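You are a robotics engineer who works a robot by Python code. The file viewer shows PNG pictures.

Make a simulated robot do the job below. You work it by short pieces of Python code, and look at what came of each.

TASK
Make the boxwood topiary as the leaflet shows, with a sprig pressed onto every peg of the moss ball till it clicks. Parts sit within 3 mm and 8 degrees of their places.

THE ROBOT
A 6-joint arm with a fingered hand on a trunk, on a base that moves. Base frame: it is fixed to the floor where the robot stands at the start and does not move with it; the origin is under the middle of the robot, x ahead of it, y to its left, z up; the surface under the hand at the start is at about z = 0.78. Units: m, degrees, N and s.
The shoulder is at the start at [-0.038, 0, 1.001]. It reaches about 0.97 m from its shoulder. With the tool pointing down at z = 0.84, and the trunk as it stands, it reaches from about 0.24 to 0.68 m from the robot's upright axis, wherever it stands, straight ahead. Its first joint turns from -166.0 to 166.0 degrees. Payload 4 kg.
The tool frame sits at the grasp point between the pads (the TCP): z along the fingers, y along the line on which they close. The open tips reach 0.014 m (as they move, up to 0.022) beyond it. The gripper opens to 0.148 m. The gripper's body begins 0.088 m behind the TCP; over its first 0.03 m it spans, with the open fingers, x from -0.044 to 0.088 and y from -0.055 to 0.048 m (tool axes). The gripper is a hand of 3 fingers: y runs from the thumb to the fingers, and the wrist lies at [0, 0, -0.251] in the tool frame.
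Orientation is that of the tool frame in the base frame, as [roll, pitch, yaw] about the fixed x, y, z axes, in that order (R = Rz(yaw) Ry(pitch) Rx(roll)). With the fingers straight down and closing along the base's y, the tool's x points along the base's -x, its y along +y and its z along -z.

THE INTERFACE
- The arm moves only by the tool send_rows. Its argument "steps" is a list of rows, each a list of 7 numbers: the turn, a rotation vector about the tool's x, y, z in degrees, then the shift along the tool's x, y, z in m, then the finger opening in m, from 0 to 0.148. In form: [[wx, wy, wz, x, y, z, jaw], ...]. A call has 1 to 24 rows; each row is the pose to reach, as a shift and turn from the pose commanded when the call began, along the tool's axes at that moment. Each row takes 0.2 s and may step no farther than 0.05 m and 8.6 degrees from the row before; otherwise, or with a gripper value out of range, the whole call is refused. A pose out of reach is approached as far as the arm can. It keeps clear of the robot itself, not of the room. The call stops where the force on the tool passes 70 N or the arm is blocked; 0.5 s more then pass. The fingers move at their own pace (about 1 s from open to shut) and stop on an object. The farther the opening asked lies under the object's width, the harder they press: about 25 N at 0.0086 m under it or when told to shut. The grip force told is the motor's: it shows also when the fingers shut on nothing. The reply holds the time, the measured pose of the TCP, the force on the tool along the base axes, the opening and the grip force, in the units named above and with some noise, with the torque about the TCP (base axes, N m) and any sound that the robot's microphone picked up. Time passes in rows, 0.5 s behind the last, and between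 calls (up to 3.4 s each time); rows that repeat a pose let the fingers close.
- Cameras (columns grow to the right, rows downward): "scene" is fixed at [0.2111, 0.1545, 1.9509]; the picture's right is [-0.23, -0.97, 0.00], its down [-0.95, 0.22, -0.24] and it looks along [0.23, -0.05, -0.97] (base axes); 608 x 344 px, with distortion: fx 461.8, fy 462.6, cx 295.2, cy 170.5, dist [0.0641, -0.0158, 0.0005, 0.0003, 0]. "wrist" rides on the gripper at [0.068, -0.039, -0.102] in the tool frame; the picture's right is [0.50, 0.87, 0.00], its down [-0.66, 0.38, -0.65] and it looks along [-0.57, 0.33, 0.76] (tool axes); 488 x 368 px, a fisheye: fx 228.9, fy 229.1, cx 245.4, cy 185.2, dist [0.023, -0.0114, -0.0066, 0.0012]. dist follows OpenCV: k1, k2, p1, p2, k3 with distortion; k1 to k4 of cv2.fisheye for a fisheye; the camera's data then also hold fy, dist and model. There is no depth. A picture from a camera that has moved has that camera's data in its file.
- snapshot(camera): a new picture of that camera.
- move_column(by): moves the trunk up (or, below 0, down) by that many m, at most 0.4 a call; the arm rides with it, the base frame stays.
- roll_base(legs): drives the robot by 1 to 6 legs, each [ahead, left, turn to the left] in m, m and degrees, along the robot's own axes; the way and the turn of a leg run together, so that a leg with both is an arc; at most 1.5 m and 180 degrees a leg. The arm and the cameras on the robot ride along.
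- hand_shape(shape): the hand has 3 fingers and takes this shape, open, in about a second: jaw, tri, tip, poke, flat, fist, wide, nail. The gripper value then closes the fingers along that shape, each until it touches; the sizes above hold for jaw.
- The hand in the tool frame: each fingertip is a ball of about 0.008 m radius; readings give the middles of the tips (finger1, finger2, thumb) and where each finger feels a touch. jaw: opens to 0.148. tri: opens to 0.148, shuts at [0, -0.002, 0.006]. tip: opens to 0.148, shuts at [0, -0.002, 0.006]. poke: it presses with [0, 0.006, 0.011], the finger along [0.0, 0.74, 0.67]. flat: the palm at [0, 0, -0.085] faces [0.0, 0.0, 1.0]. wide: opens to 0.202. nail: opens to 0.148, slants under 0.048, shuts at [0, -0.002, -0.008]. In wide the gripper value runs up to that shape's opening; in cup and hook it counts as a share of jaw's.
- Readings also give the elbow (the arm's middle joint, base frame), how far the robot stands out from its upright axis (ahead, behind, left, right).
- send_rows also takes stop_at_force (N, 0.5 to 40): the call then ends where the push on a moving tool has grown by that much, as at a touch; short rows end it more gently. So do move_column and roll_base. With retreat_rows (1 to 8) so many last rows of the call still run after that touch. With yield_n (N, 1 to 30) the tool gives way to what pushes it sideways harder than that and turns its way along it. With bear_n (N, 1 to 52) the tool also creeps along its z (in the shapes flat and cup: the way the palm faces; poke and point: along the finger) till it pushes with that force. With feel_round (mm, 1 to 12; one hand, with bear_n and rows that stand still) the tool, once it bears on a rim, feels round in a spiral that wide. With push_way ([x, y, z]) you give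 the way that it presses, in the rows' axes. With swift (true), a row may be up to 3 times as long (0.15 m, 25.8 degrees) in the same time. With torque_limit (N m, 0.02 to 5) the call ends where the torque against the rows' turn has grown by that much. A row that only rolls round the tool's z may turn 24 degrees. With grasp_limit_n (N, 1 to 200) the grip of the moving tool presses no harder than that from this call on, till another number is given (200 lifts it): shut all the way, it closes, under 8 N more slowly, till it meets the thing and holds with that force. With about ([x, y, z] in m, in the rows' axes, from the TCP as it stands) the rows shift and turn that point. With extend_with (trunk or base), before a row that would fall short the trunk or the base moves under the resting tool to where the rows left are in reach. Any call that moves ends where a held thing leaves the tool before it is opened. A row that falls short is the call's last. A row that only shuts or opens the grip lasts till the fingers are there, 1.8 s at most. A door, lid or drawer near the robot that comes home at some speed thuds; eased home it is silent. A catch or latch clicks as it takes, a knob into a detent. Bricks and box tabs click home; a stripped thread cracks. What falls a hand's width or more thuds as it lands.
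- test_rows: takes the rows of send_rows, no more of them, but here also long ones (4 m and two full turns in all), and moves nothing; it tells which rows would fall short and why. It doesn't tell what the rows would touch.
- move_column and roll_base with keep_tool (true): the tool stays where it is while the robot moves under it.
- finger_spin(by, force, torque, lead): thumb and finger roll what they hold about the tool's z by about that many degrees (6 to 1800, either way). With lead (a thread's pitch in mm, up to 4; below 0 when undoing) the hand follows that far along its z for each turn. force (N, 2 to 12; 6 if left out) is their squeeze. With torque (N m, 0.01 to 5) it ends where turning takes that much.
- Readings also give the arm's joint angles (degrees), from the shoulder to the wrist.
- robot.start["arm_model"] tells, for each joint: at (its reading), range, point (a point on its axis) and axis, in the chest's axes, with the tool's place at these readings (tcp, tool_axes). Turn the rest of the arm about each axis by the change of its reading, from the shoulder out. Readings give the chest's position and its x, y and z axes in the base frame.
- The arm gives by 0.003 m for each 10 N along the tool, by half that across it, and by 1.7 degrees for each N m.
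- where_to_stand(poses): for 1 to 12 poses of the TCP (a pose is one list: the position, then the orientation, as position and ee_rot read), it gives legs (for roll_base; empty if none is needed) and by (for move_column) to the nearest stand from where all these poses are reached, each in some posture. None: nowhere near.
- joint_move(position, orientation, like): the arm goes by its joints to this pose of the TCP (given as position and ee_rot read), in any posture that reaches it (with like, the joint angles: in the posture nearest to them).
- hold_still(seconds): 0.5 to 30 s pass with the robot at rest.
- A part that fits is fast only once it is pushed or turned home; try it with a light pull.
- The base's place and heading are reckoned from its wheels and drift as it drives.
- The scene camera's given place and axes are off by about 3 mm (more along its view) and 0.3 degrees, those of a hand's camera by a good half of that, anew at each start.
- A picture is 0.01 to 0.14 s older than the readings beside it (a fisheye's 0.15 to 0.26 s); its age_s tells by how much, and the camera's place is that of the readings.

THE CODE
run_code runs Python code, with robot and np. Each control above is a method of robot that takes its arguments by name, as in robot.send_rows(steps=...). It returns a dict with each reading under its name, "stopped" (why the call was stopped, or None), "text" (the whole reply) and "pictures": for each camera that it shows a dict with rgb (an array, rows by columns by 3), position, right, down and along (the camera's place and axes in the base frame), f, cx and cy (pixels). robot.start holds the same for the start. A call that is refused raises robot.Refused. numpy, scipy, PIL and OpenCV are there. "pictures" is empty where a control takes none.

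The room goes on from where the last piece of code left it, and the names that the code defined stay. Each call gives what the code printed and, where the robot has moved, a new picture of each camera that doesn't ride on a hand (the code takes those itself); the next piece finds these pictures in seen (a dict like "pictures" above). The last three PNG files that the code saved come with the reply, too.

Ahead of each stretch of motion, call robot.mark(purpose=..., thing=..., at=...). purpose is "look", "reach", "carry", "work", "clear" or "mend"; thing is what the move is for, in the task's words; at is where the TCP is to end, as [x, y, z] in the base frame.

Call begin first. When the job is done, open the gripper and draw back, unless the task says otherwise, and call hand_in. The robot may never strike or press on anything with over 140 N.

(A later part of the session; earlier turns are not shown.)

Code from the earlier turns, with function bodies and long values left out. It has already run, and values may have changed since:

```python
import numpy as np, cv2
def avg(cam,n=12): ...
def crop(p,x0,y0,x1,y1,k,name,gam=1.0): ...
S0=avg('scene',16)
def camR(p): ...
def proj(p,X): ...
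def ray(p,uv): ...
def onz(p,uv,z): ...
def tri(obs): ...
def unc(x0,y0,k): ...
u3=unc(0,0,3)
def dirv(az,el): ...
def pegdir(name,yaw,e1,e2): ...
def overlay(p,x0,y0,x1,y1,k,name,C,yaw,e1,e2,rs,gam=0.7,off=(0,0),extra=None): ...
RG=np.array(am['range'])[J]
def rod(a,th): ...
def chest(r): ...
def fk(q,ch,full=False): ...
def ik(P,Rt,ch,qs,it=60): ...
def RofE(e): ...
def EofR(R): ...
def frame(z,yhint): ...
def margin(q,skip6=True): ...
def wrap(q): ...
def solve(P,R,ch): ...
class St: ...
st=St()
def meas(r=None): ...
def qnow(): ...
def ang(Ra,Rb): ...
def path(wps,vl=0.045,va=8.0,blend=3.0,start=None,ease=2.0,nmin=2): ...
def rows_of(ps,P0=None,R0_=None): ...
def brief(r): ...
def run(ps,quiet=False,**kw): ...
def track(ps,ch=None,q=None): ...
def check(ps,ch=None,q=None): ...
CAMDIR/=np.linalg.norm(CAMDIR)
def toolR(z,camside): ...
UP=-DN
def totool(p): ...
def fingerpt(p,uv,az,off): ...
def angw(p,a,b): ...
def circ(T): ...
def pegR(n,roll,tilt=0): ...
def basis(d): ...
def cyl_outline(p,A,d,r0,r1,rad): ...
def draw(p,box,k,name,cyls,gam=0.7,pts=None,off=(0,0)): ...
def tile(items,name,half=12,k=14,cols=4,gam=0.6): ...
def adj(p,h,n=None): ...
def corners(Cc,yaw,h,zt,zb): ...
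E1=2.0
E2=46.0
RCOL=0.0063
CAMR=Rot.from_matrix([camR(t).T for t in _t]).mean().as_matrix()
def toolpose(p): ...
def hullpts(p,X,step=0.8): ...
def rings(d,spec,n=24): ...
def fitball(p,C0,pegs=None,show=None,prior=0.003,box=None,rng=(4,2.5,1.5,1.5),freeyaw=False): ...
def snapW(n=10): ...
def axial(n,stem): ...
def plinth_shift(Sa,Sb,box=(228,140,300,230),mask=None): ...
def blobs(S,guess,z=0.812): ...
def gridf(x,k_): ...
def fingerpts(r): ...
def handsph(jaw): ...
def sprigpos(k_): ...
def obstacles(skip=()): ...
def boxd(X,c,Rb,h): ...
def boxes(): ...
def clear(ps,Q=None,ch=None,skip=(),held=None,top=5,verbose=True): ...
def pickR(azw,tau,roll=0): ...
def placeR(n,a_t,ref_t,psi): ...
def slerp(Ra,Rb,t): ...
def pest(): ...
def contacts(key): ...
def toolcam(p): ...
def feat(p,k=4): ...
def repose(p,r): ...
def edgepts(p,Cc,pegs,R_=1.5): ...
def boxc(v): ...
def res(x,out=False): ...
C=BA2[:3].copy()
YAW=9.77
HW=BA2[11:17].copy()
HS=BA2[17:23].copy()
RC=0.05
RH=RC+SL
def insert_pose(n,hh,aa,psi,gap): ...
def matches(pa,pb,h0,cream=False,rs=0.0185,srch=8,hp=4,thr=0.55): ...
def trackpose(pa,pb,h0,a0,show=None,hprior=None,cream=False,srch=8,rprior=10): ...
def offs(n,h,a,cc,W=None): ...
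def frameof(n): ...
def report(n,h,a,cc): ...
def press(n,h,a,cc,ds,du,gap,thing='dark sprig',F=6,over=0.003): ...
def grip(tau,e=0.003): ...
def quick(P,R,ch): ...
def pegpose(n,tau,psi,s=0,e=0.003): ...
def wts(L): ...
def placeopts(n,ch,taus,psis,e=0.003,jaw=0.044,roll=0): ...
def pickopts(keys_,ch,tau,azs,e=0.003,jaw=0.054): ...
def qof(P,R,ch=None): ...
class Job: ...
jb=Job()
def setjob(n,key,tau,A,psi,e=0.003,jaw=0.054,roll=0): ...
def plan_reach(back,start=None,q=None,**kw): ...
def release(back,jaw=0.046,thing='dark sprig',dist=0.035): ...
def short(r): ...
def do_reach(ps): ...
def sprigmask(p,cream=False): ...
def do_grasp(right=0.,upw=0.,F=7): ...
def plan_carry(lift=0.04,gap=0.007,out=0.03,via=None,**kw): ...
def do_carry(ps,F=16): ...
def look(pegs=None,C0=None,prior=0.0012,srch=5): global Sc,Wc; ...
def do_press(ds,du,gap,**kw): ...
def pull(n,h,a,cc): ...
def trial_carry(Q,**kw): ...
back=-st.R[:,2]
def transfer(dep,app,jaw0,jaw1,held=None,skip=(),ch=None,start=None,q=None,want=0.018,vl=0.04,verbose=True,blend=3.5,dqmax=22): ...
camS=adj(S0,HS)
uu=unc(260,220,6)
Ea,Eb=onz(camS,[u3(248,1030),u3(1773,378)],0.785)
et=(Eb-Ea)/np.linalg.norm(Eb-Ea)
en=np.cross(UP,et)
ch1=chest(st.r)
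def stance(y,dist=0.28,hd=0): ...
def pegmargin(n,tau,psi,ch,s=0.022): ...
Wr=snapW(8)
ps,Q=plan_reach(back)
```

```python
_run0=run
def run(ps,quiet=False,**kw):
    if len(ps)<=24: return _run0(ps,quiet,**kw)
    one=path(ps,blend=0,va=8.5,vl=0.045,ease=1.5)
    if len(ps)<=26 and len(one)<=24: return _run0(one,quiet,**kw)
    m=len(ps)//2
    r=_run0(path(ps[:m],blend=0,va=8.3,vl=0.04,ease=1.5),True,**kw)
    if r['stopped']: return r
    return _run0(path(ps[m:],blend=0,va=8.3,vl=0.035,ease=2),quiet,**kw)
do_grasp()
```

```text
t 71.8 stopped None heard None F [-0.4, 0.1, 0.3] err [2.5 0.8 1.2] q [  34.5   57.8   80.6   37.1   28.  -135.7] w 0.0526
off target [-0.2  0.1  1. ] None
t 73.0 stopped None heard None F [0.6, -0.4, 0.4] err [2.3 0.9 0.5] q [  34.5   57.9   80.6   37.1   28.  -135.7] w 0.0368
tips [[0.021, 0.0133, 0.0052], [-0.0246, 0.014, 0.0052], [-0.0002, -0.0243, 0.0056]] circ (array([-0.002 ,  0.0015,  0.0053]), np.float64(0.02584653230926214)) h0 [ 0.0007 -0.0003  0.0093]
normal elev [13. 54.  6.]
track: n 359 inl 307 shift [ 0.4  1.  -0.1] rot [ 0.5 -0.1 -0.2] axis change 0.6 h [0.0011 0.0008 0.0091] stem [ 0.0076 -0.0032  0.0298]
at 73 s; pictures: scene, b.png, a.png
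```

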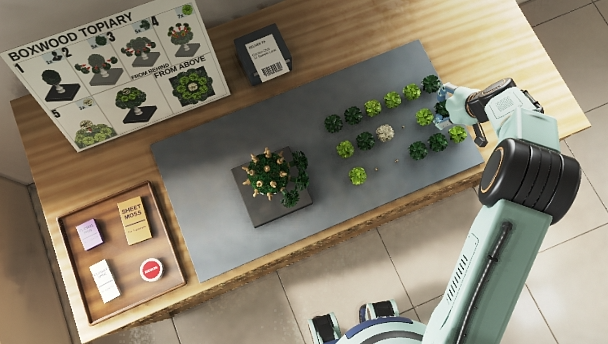

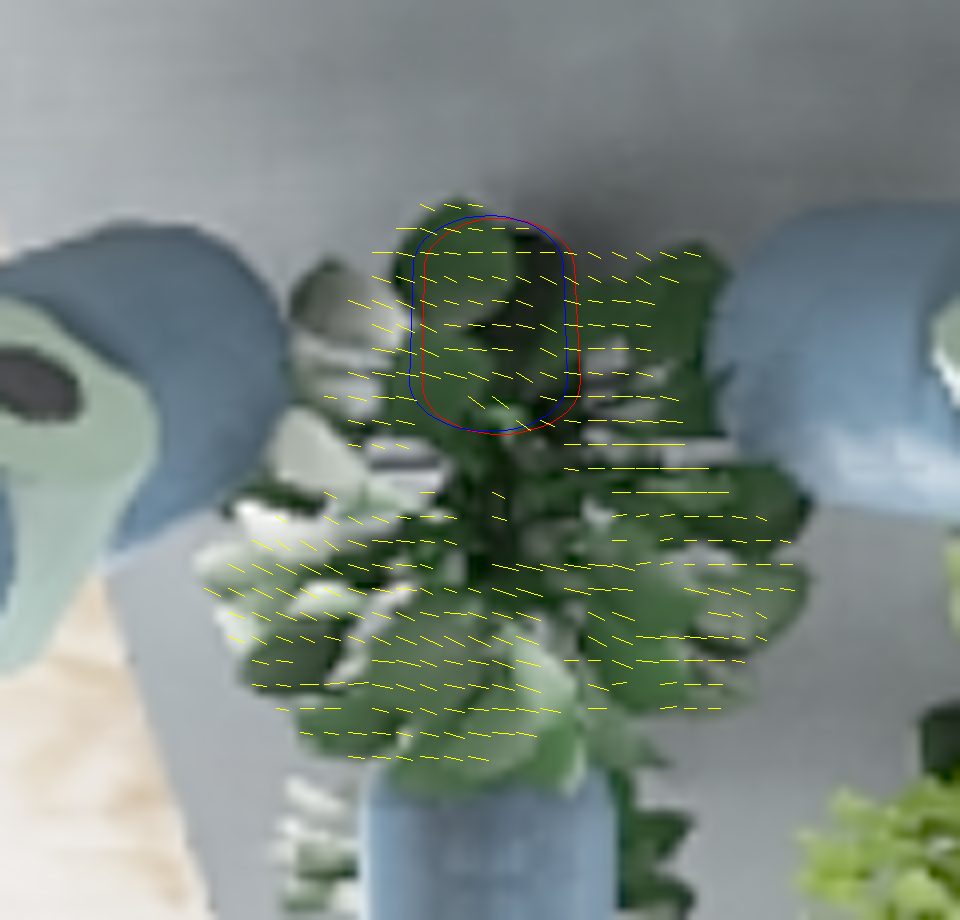

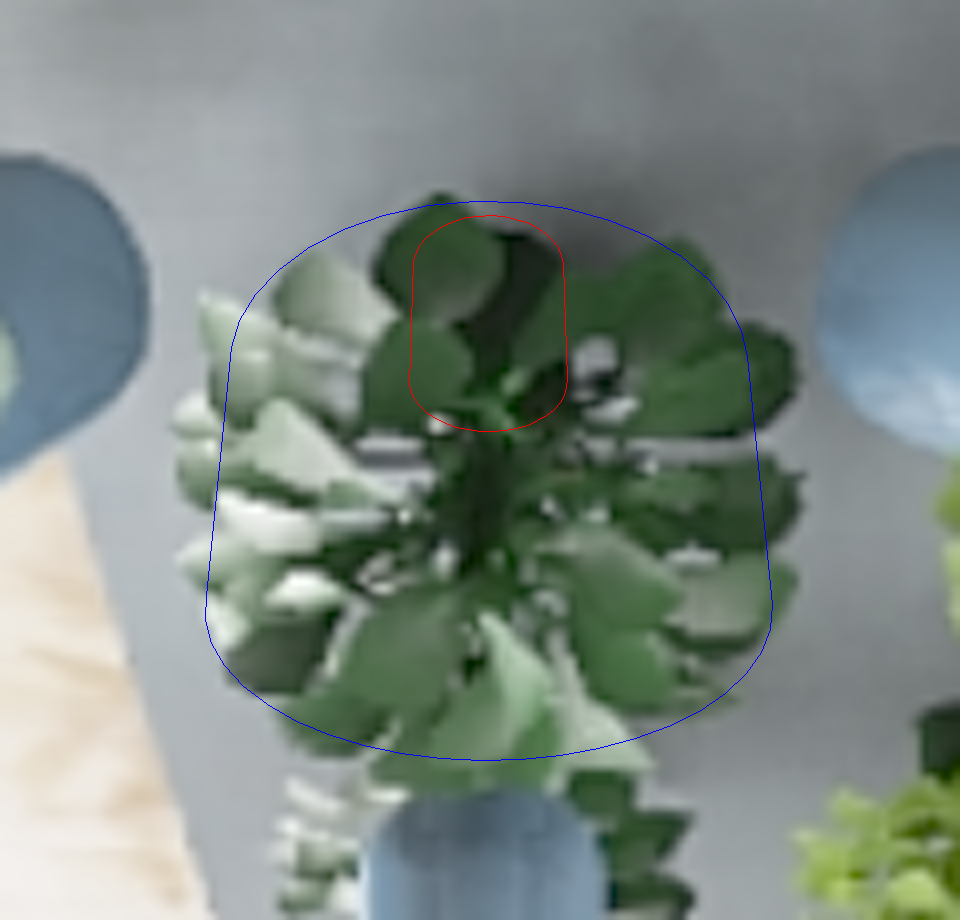

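```python
jb.h1=jb.h1-CAMDIR*0.0016
ps,Q=plan_carry(lift=0.045,out=0.025)
do_carry(ps);look()
```

```text
bow (1, 0.08, 0.08, 1.7) mid clearance 19
rows 32 ik err 0.0 margins [102.  61.  13.  67.  33.  34.] max dq [5.1 2.9 4.  7.1 6.  2.5] end [ -59.   52.  133.  -97.   82. -111.]
clear mm: [('mat', 6.0, 'row0/s44'), ('(1, 4)', 10.0, 'row0/s1'), ('sL2', 12.9, 'row31/s43'), ('ball', 17.0, 'row31/s44')]
t 80.8 stopped None heard None F [0.2, -0.3, 0.0] err [ 1.9 -0.6 -0.5] q [ -58.8   51.9  132.7  -97.1   82.1 -110.6] w 0.0346
ball [0.4626 0.1603 0.9426] d mm [ 0.3  1.1 -0.6] sd [0.48 0.37 0.21] n 111 ['L0', 'L1', 'L9', 'U0', 'U5', 'U6'] rms px 0.46 grow 0.15 dyaw 0.0
tips (array([-0.0013,  0.0035,  0.0045]), np.float64(0.02437546271796105))
track: n 109 inl 29 shift [0.6 0.8 0. ] rot [ 1.   3.6 -1.9] axis change 3.6 h [0.0003 0.0024 0.0092] stem [ 0.0079 -0.0022  0.0293]
at grasp: gap 5.2 side 1.3 up -0.0 | lean side 0.1 up -0.1
tracked:  gap 5.2 side 0.7 up 1.7 | lean side 3.0 up -2.2
tracked vs model ball: gap 5.0 side -0.4 up 1.1 | lean side 3.0 up -2.2
picture right = side 0.57 up 0.82 ; toward camera = side -0.82 up 0.58
at 81 s; pictures: scene, a.png, b.png
```

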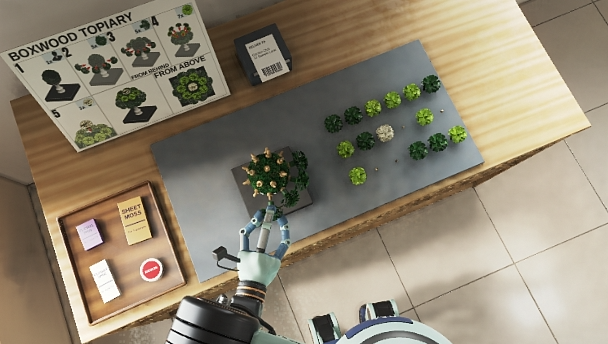

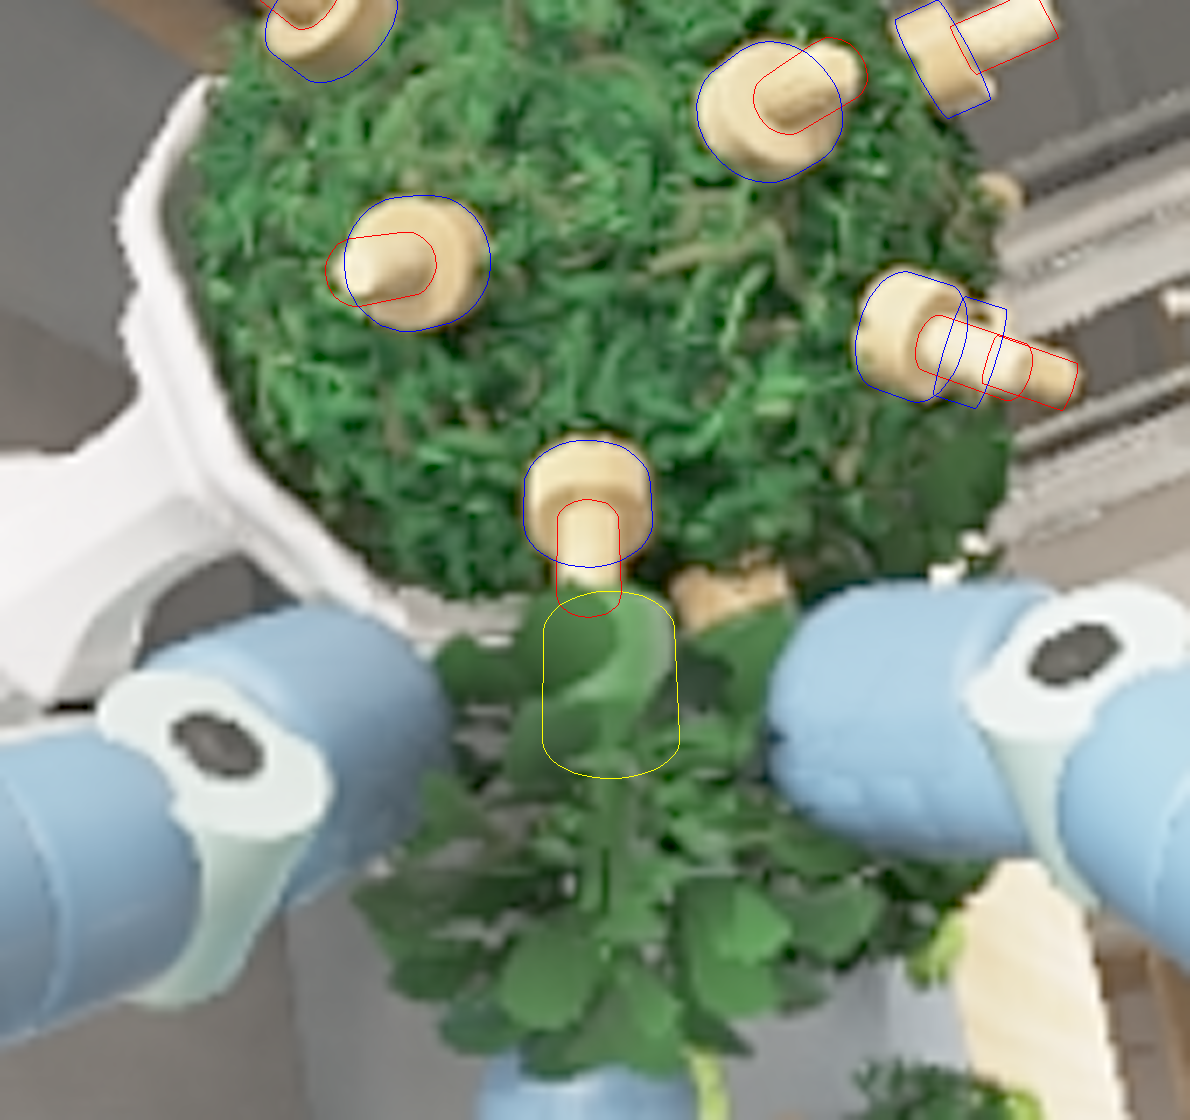

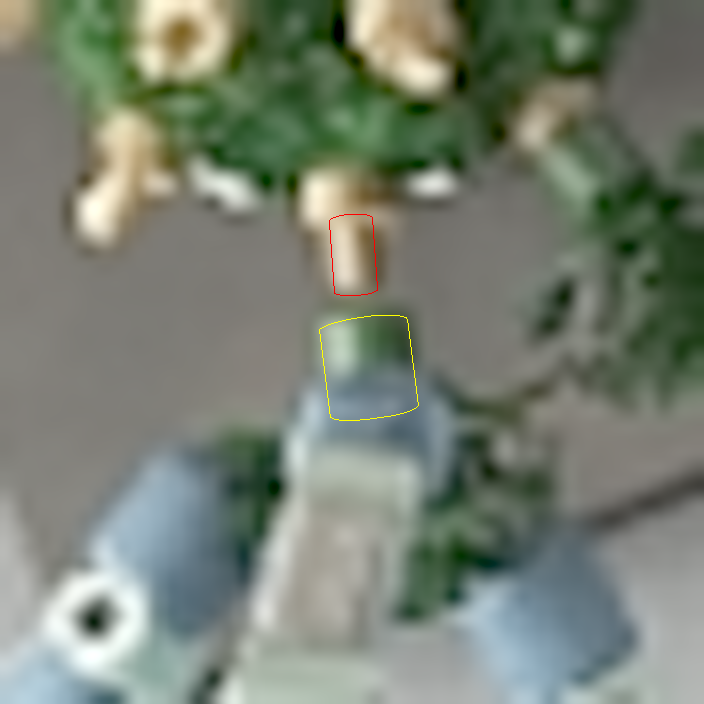

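```python
do_press(-0.8,-1.4,5.0)
```

```text
press: tips [[0.0211, 0.0131, 0.0046], [-0.0232, 0.0142, 0.0046], [0.0007, -0.0208, 0.0044]] grip 15.9
  seat gap 2.1 side -1.3 up 1.2 | F out -0.2 side -0.1 up -0.3 | heard snap | stopped True
pull: moved 0.2 mm ['stopped in row 5']
  seat gap 2.3 side -1.0 up 1.1 | F out 0.2 side -0.8 up -0.0 | heard None | stopped True
HOME ['L3', 'L4', 'L2', 'L1']
plinth corners px [(0.13, -0.12, 0.989), (-2.48, 0.1, 0.361), (0.27, -0.15, 0.865), (-0.07, -0.18, 0.987)]
at 85 s; pictures: scene, a.png, b.png
```

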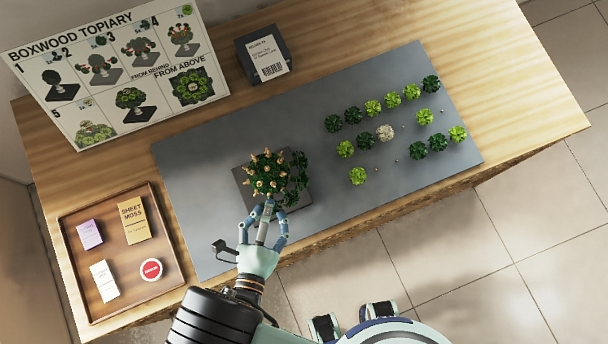

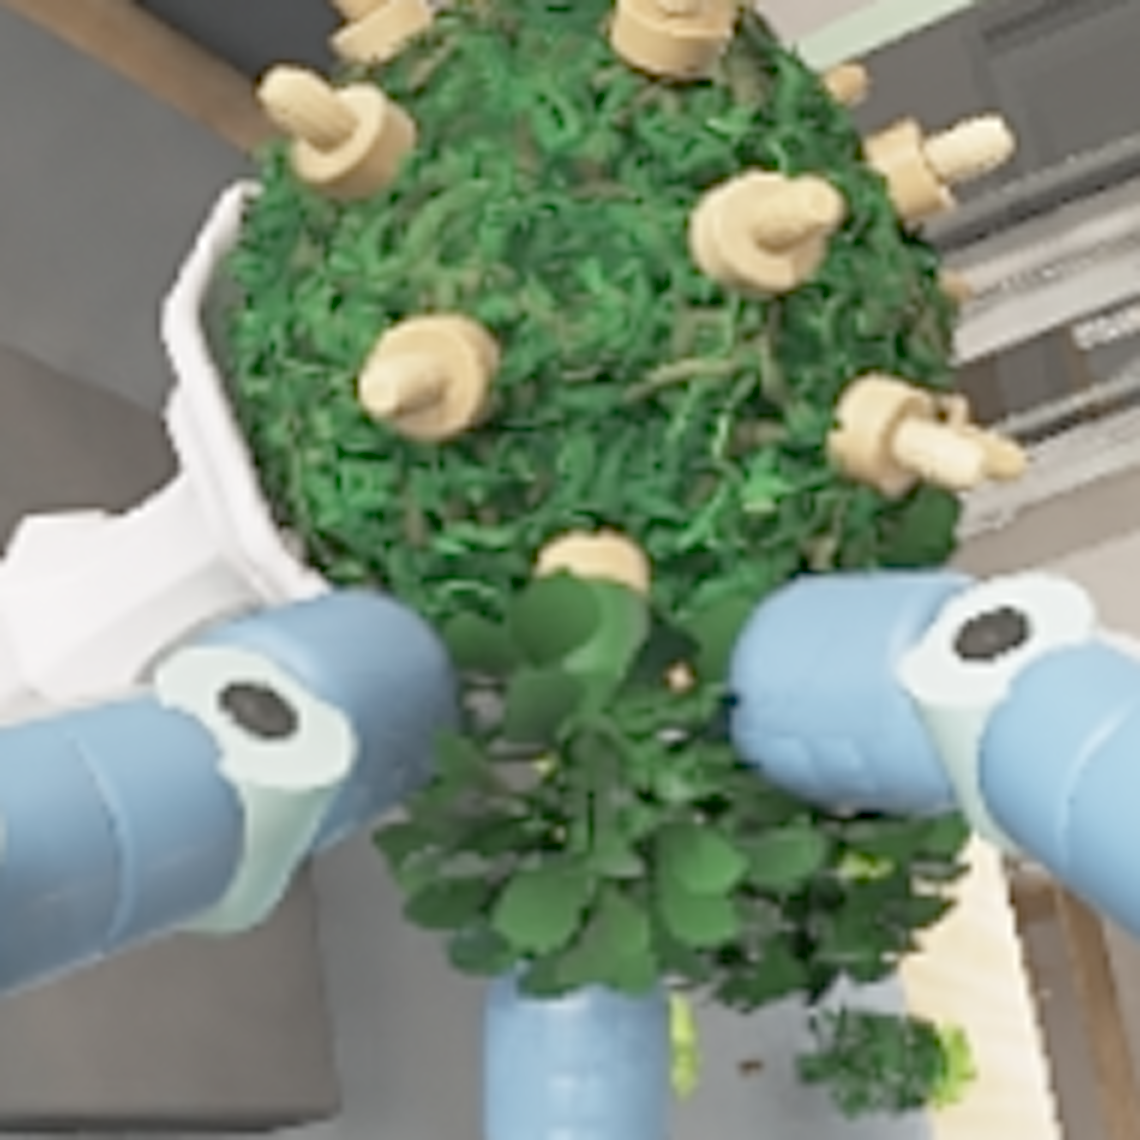

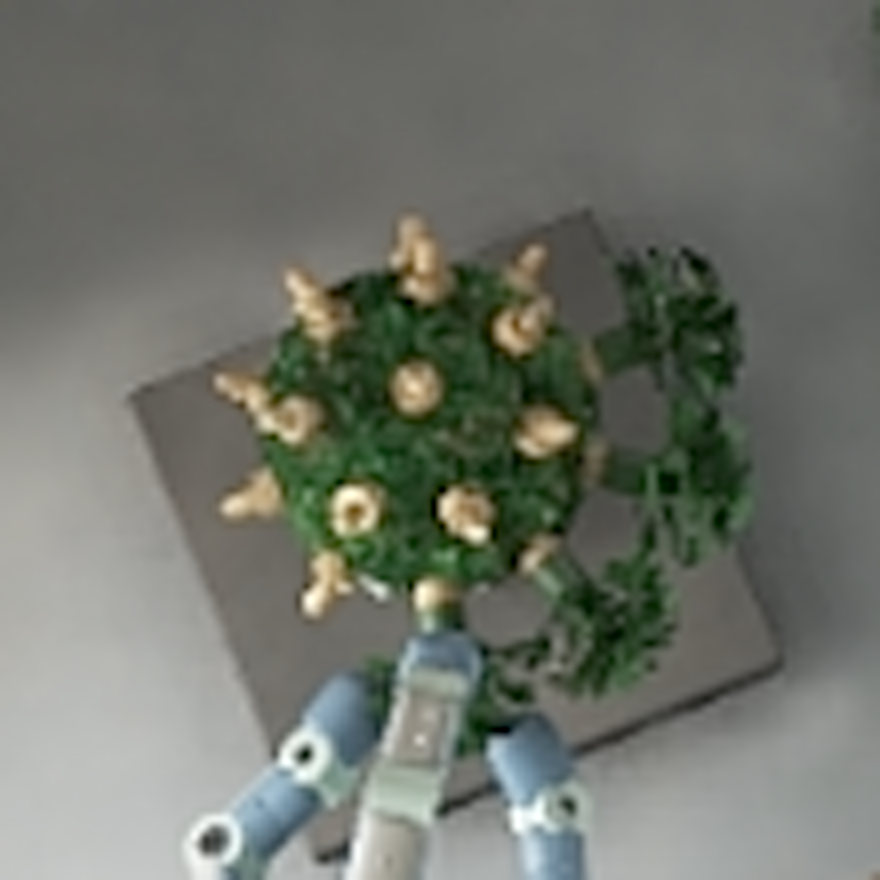

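```python
def seatcheck(n,W,name='a.png',pegs=None):
    cam=adj(W,HW);Cw,_=fitball(cam,C,pegs=pegs,prior=0.0012);d=frameof(n)[0];c=proj(cam,Cw+d*0.055)[0]
    draw(cam,(int(c[0])-60,max(0,int(c[1])-55),int(c[0])+60,int(c[1])+60),8,name,[(Cw,d,RC-0.005,RC,RCOL,(0,0,255)),(Cw,d,RC,RC+0.012,0.006,(255,255,0))],gam=0.7)
back=-st.R[:,2]
clear([(st.P+back*s,st.R,0.046) for s in np.linspace(0,0.03,8)],skip=['L1'],top=3)
print(check([(st.P+back*s,st.R,0.046) for s in np.linspace(0,0.05,8)])[-1])
release(back,dist=0.03);Wr=snapW(10);seatcheck('L1',Wr)
setjob('L0',(2,5),20,190,25)
ps,Q=plan_reach(back);ps2,Q2=trial_carry(Q)
```

```text
clear mm: [('sL2', 14.4, 'row0/s12'), ('L0', 19.0, 'row0/s24'), ('ball', 23.2, 'row0/s0')]
rows 8 ik err 0.0 margins [98. 66. 14. 66. 33. 60.] max dq [1.2 0.2 0.2 1.2 0.1 0.1] end [ -66.   51.  133.  -90.   81. -112.]
[ -65.6004   50.573   132.7232  -89.9094   81.4613 -111.9574]
released None None [0.1, 0.3, -0.2] None
ball [0.4628 0.1603 0.9426] d mm [ 0.5  1.1 -0.6] sd [0.57 0.44 0.25] n 80 ['L0', 'L9', 'U0', 'U5', 'U6'] rms px 0.35 grow 0.15 dyaw 0.0
q pick [  30.   65.   63.   27.   35. -120.] q place [ -55.   53.  104.  -68.   81. -106.]
bow (1, 0.08, 0.025, 0.6) mid clearance 18
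rows 30 ik err 0.0 margins [101.  57.  15.  74.  34.  37.] max dq [4.7 3.7 4.  5.8 5.9 3.1] end [  31.   61.   67.   27.   35. -121.]
clear mm: [('sL1', 10.7, 'row2/s24'), ('(2, 4)', 16.1, 'row29/s0'), ('(2, 5)', 18.7, 'row29/s12'), ('U0', 20.6, 'row6/s32')]
bow (0, 0.15, 0.025, 1.7) mid clearance 15
rows 24 ik err 0.0 margins [106.  54.  34.  98.  33.  52.] max dq [ 5.5  5.2  6.4 10.2  4.9  5.8] end [ -57.   53.  103.  -66.   82. -106.]
clear mm: [('mat', 6.6, 'row0/s44'), ('(2, 4)', 8.4, 'row0/s2'), ('sL1', 12.4, 'row21/s43'), ('ball', 17.0, 'row23/s44')]
at 87 s; pictures: scene, a.png
```

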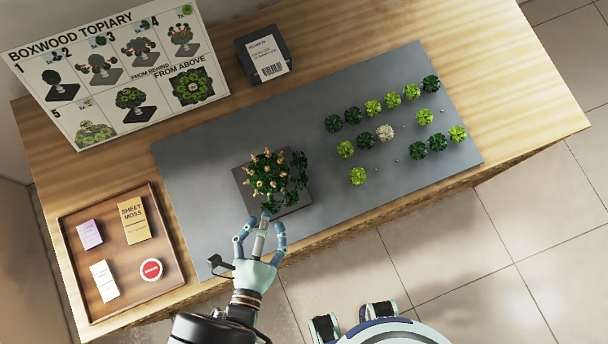

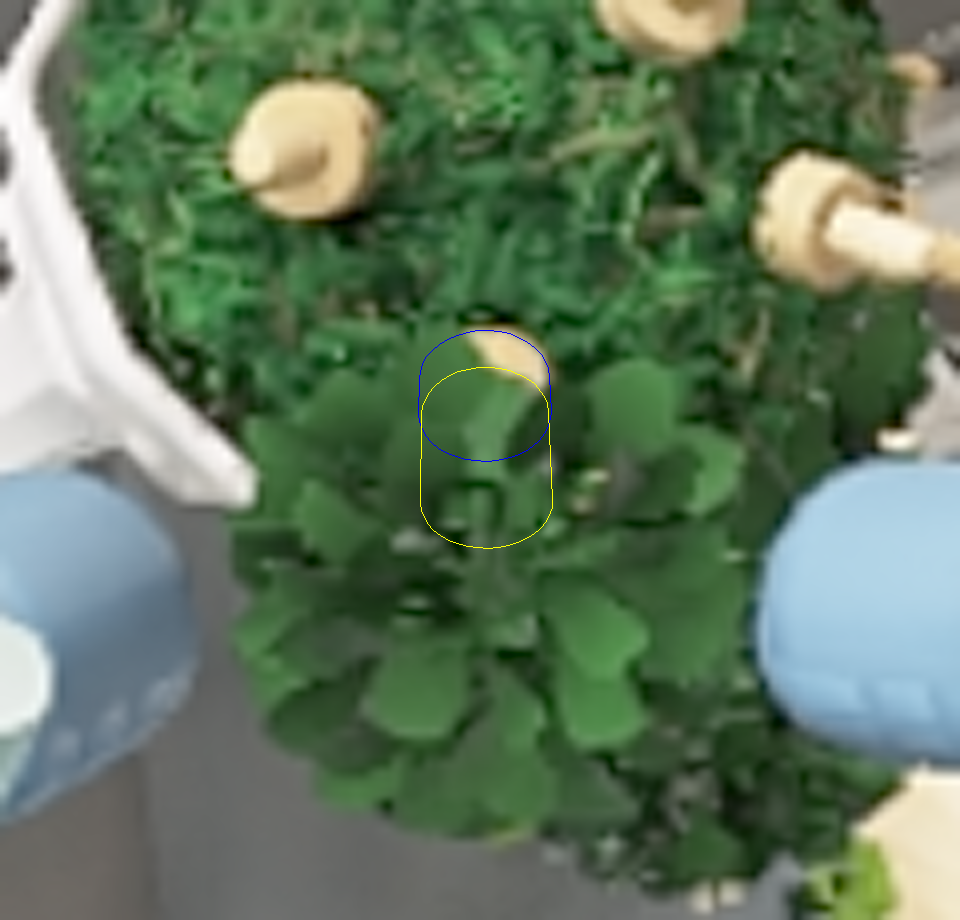

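```python
def plan_reach(back,start=None,q=None,dep=0.028,**kw):
    z=jb.Rg[:,2];s=start or (st.P,st.R,st.jaw)
    return transfer([(s[0]+back*dep,s[1])],[(jb.Pg-z*0.06+UP*0.01,jb.Rg),(jb.Pg-z*0.028,jb.Rg)],s[2],jb.jaw,start=s,q=q,**kw)
ps,Q=plan_reach(back);do_reach(ps)
```

```text
bow (1, 0.08, 0.025, 0.6) mid clearance 21
rows 31 ik err 0.0 margins [100.  57.  15.  73.  34.  37.] max dq [4.7 3.6 3.8 6.5 5.7 3. ] end [  31.   61.   67.   27.   35. -121.]
clear mm: [('(2, 4)', 16.1, 'row30/s0'), ('sL1', 17.2, 'row2/s24'), ('(2, 5)', 18.7, 'row30/s12'), ('(1, 4)', 24.3, 'row30/s4')]
t 94.1 stopped None heard None F [0.6, -0.2, -0.2] err [ 2.4 -1.7 -0.4] q [  30.6   61.4   66.4   27.1   35.4 -120.8] w 0.0537
at 94 s; pictures: scene, c.png
```

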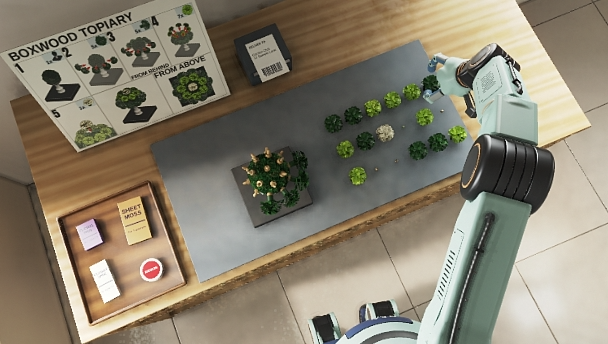

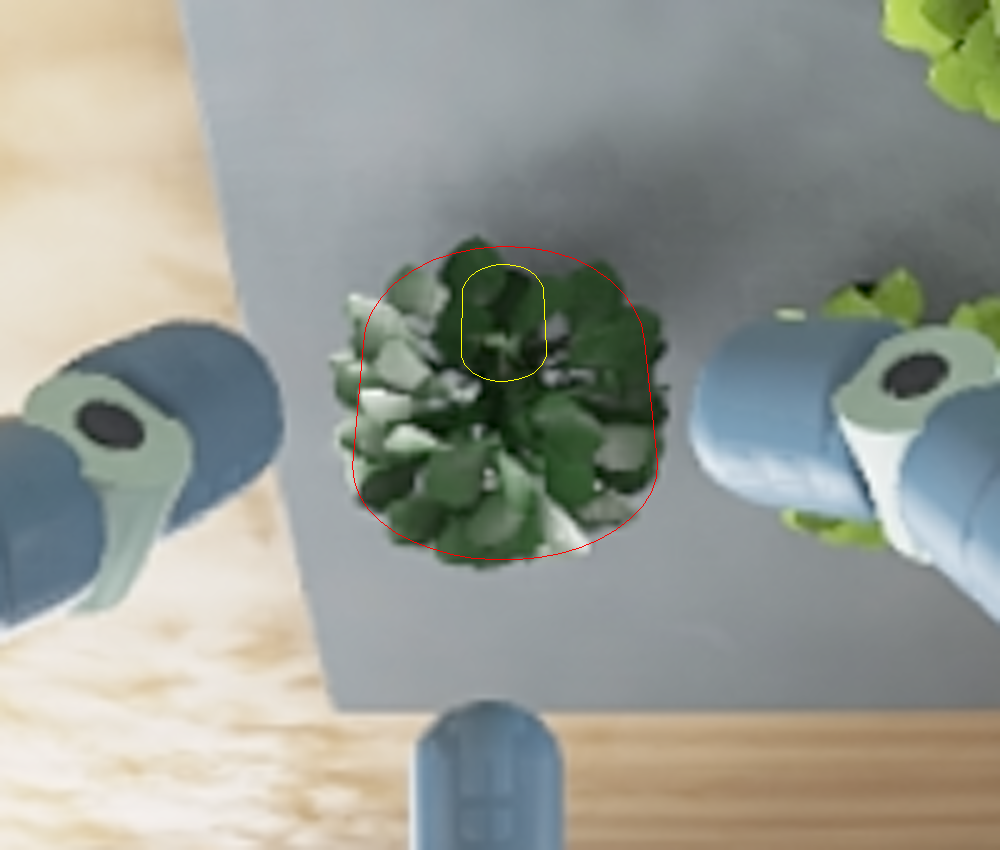

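```python
do_grasp(right=-0.8,upw=-1.7)
```

```text
t 95.3 stopped None heard None F [0.5, 0.3, 0.0] err [ 4.4 -0.3 -1.2] q [  29.8   65.4   62.7   27.    34.8 -120.1] w 0.0537
off target [ 1.9  1.2 -1.4] None
t 96.7 stopped None heard None F [-0.4, 0.0, -1.0] err [ 4.1 -0.  -1.5] q [  29.8   65.4   62.8   27.1   34.8 -120.1] w 0.0378
tips [[0.0231, 0.0142, 0.0062], [-0.0214, 0.0122, 0.0048], [-0.001, -0.0264, 0.0063]] circ (array([ 0.0015, -0.0004,  0.0058]), np.float64(0.026116407656199398)) h0 [ 0.0005 -0.0016  0.0069]
normal elev [-9.  9. -9.]
track: n 349 inl 125 shift [0.8 0.5 0.3] rot [ 0.8  1.5 -0.8] axis change 1.7 h [ 0.0012 -0.0011  0.0072] stem [ 0.0083 -0.0053  0.0275]
at 97 s; pictures: scene, b.png, a.png
```

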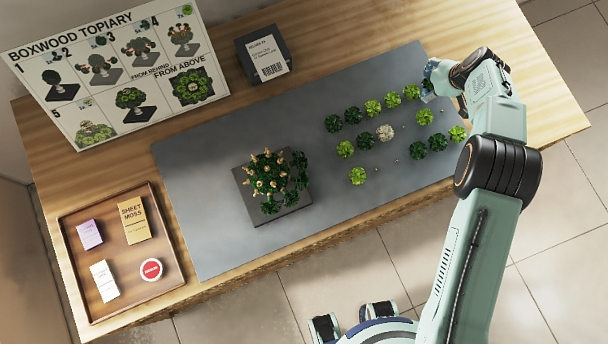

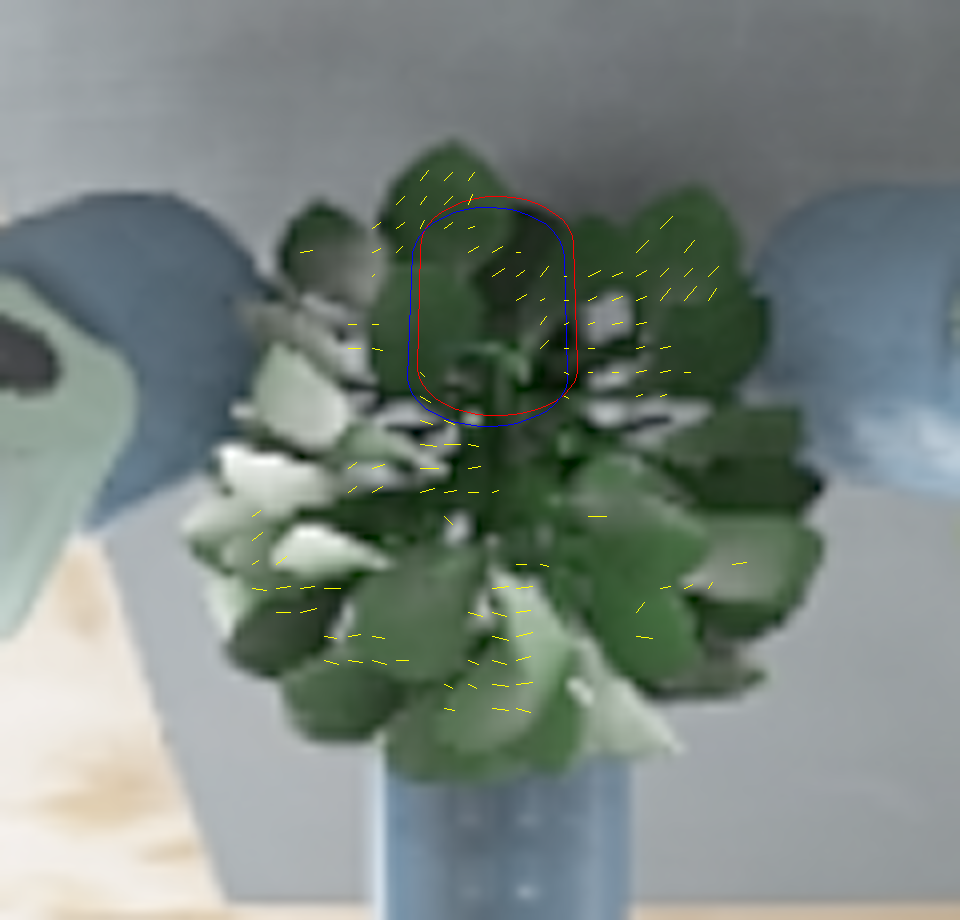

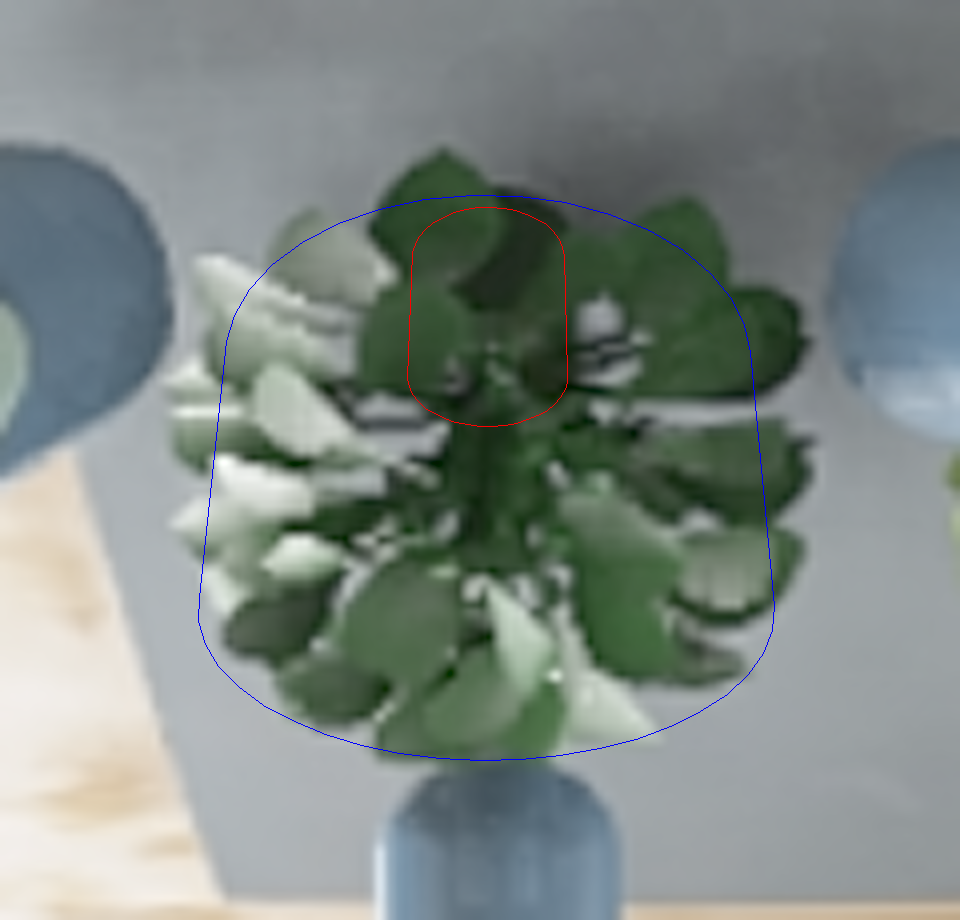

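```python
IMUP=-CAMR[:,1];IMR=CAMR[:,0]
jb.h1=jb.h1+IMUP*0.0013
ps,Q=plan_carry(lift=0.045,out=0.03)
do_carry(ps);look()
```

```text
bow (0, 0.15, 0, 1.7) mid clearance 17
rows 24 ik err 0.0 margins [107.  54.  39.  99.  34.  52.] max dq [5.3 5.1 6.2 9.8 4.8 5.5] end [ -56.   52.  103.  -65.   81. -107.]
clear mm: [('mat', 6.6, 'row0/s44'), ('(2, 4)', 8.0, 'row0/s1'), ('sL1', 12.9, 'row23/s43'), ('U6', 16.6, 'row20/s43')]
t 102.0 stopped None heard None F [-0.3, -0.5, -0.1] err [ 1.4 -2.1 -1.3] q [ -56.2   52.5  103.   -65.1   80.3 -106.7] w 0.0369
ball [0.4633 0.16   0.9437] d mm [1.  0.9 0.5] sd [0.18 0.31 0.22] n 158 ['L0', 'L8', 'L9', 'T', 'U0', 'U4', 'U5', 'U6'] rms px 0.49 grow 0.05 dyaw 0.0
tips (array([ 0.0017, -0.0012,  0.0053]), np.float64(0.024927768933700543))
track: n 224 inl 56 shift [ 0.3  0.8 -0.1] rot [-4.2 -2.7 -2.8] axis change 4.6 h [ 0.0024 -0.0008  0.0079] stem [ 0.0084 -0.0038  0.0289]
at grasp: gap 4.5 side 1.5 up -1.5 | lean side 0.2 up 0.1
tracked:  gap 4.7 side 3.5 up -2.5 | lean side -2.8 up 3.6
tracked vs model ball: gap 4.6 side 2.1 up -2.0 | lean side -2.8 up 3.6
picture right = side 0.90 up 0.43 ; toward camera = side -0.42 up 0.91
at 102 s; pictures: scene, a.png, b.png
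```

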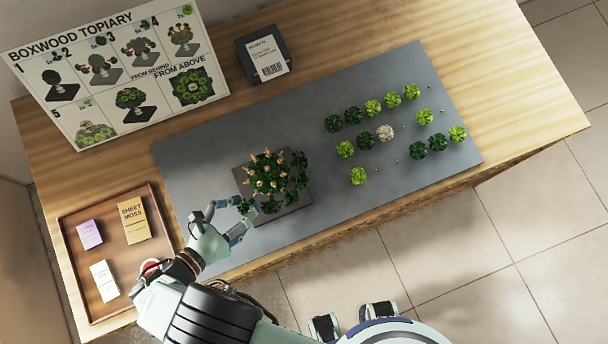

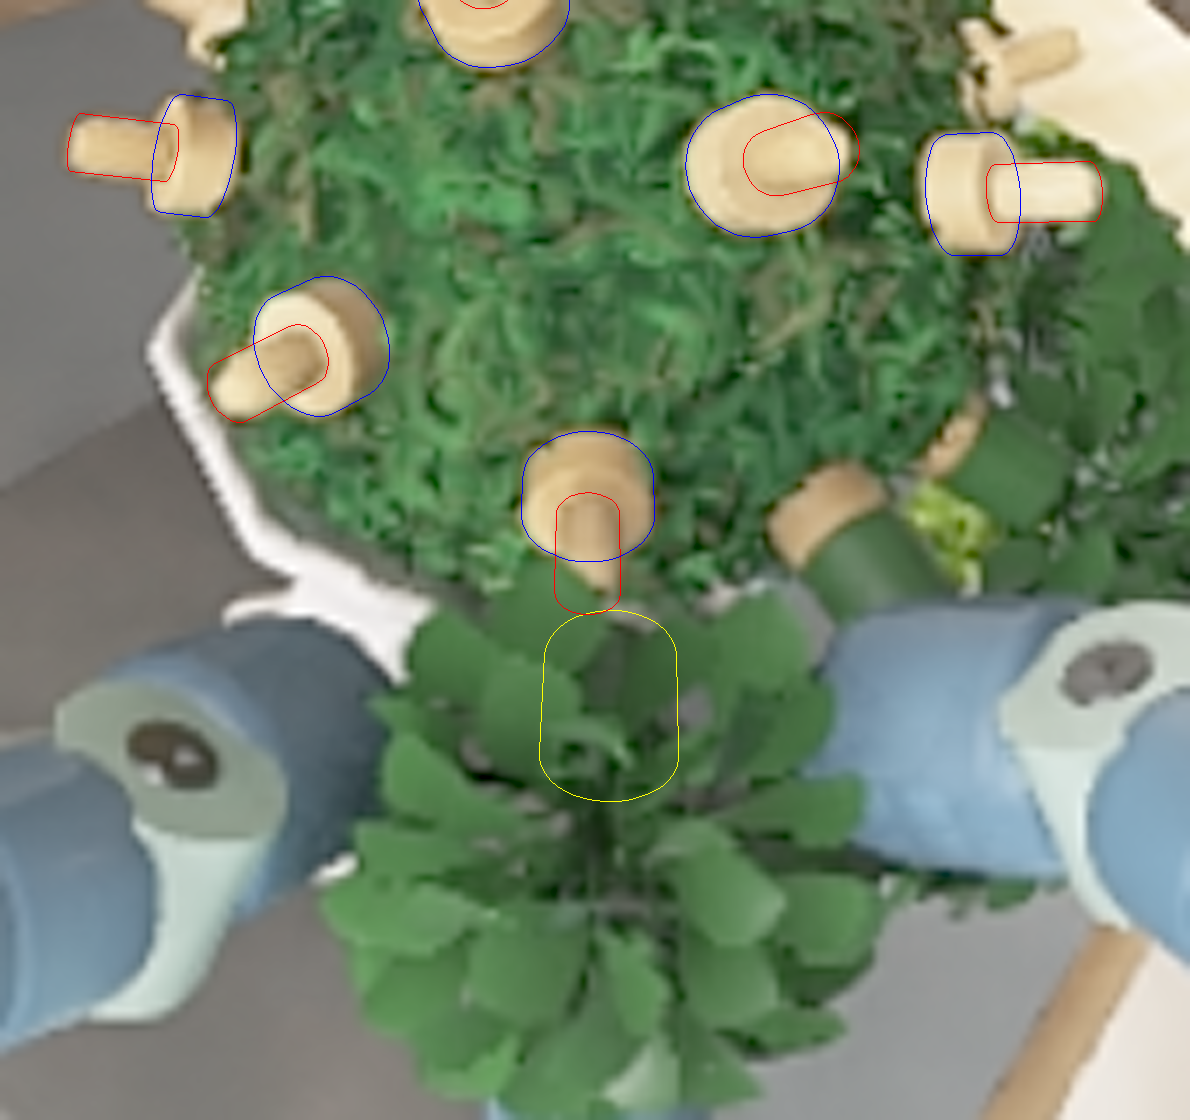

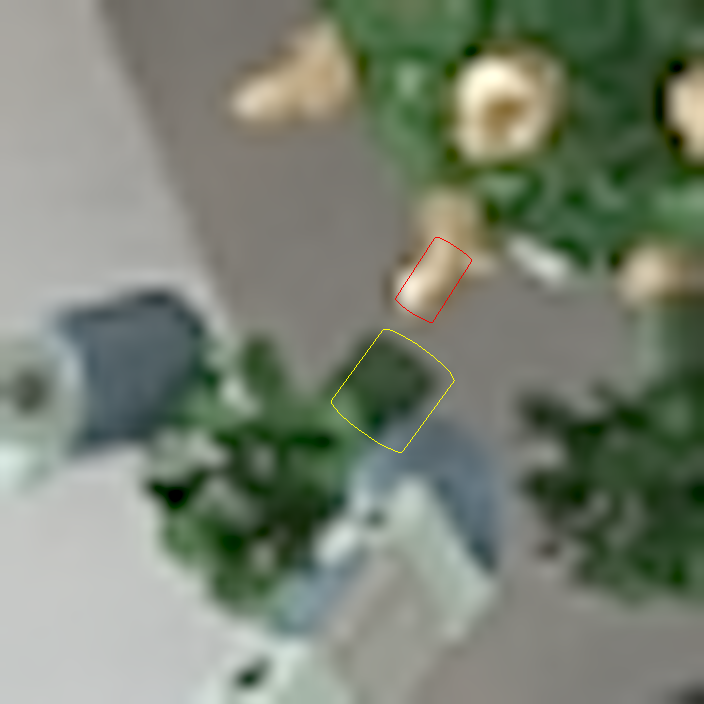

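```python
do_press(-2.8,1.8,5.5)
```

```text
press: tips [[0.0228, 0.014, 0.0052], [-0.0201, 0.0108, 0.0047], [0.0006, -0.0251, 0.005]] grip 16.1
  seat gap 6.1 side -0.7 up 0.3 | F out 1.1 side 1.3 up -1.4 | heard None | stopped True
NOT HOME ['L3', 'L4', 'L2', 'L1']
plinth corners px [(0.16, -0.12, 0.986), (0.58, -0.42, 0.94), (-0.02, -0.15, 0.95), (-0.14, -0.02, 0.94)]
at 104 s; pictures: scene, a.png, b.png
```

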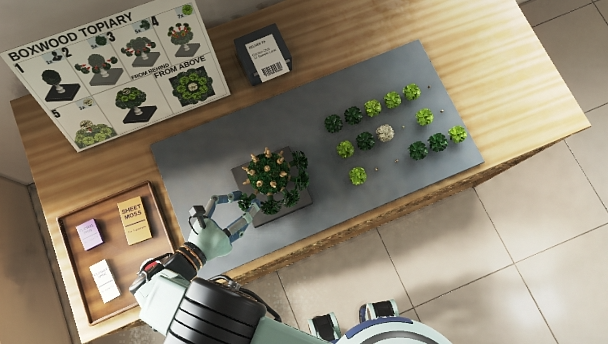

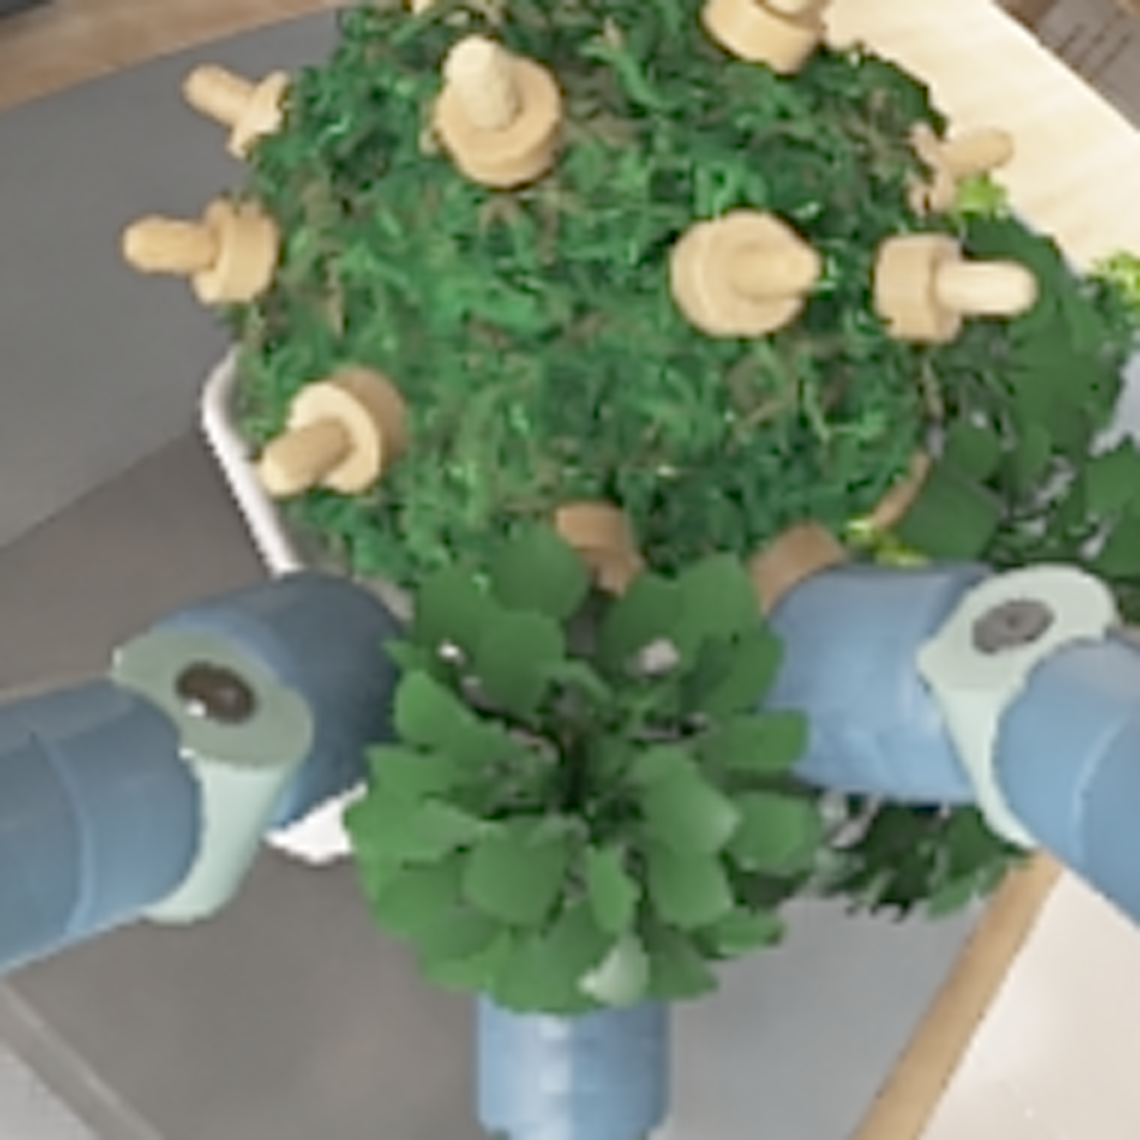

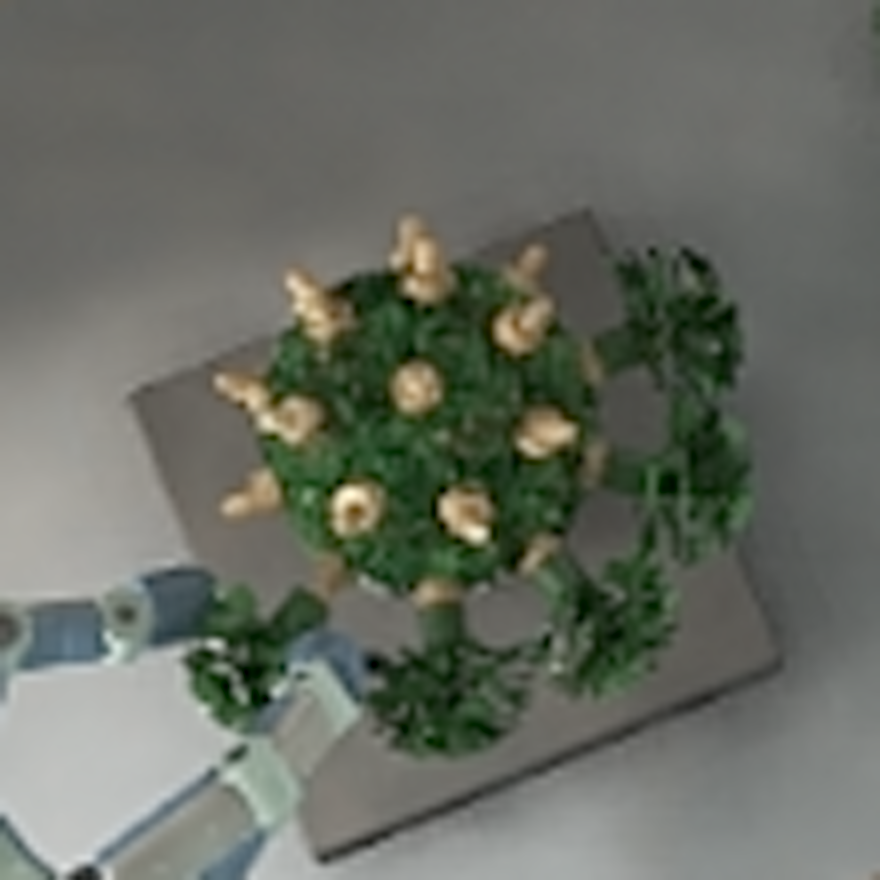

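```python
Wprev=Wc;hprev,aprev=jb.h2.copy(),jb.a2.copy()
look(srch=9)
hn,an=trackpose(Wprev,Wc,hprev,aprev,'c.png',srch=9);offs('L0',hn,an,jb.Cw)
print(st.r['text'])
```

```text
ball [0.4628 0.1615 0.9434] d mm [0.6 2.3 0.2] sd [0.16 0.35 0.24] n 156 ['L0', 'L8', 'L9', 'T', 'U0', 'U4', 'U5', 'U6'] rms px 0.61 grow 0.13 dyaw -0.0
tips (array([ 0.0023, -0.0002,  0.005 ]), np.float64(0.024950682287897222))
track: n 239 inl 48 shift [ 0.5  1.4 -0.2] rot [-5.6 -0.8 -2.2] axis change 4.9 h [ 0.0026 -0.0002  0.0078] stem [ 0.0093 -0.0026  0.0287]
at grasp: gap -5.6 side -2.3 up 1.7 | lean side 0.0 up 0.2
tracked:  gap -5.2 side 0.8 up 1.5 | lean side -4.5 up 1.9
tracked vs model ball: gap -4.0 side -1.2 up 1.7 | lean side -4.5 up 1.9
picture right = side 0.90 up 0.43 ; toward camera = side -0.42 up 0.91
track: n 410 inl 336 shift [-0.   0.7 -0.2] rot [-0.6 -0.1  0.3] axis change 0.7 h [ 0.0024 -0.0001  0.0077] stem [ 0.0083 -0.0029  0.0287]
gap -5.0 side 0.5 up 0.6 | lean side -3.6 up 3.8
t: 104.3
position: [0.4038, 0.2224, 0.9492]
ee_rot: [-173.0, -67.7, -61.8]
ft_force: [-1.7, -0.1, -1.4]
torque: [0.04, 0.03, -0.05]
gripper_width: 0.0366
finger_force: 16.1
shape: jaw
fingertips: [[0.0228, 0.014, 0.0052], [-0.0201, 0.0108, 0.0047], [0.0006, -0.0251, 0.005]]
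touch: [[0.0188, 0.0094, 0.0058], [-0.0148, 0.0094, 0.0037], [0.0009, -0.0196, 0.006]]
joint angles: [-55.1, 52.1, 0.0, 102.7, -65.9, 80.0, -107.4]
elbow: [0.1886, 0.2614, 1.3478]
joints allow a turn about the tool's z of: [280.0, -60.0]
trunk travel left (down, up): [-0.309, 0.008]
robot x, y, heading: [0.0005, -0.0026, -0.2]
stands out: [0.442, 0.26, 0.476, 0.26]
chest position: [-0.0404, -0.0001, 1.1646]
chest axes: [[0.9966, -0.0001, -0.0819], [0.0001, 1.0, -0.0001], [0.0819, 0.0001, 0.9966]]
stopped in row 9: the force on the tool changed by as much as was asked; the commanded pose now lies on the row's line, as far along as the tool got
at 104 s; pictures: a.png, b.png, c.png
```

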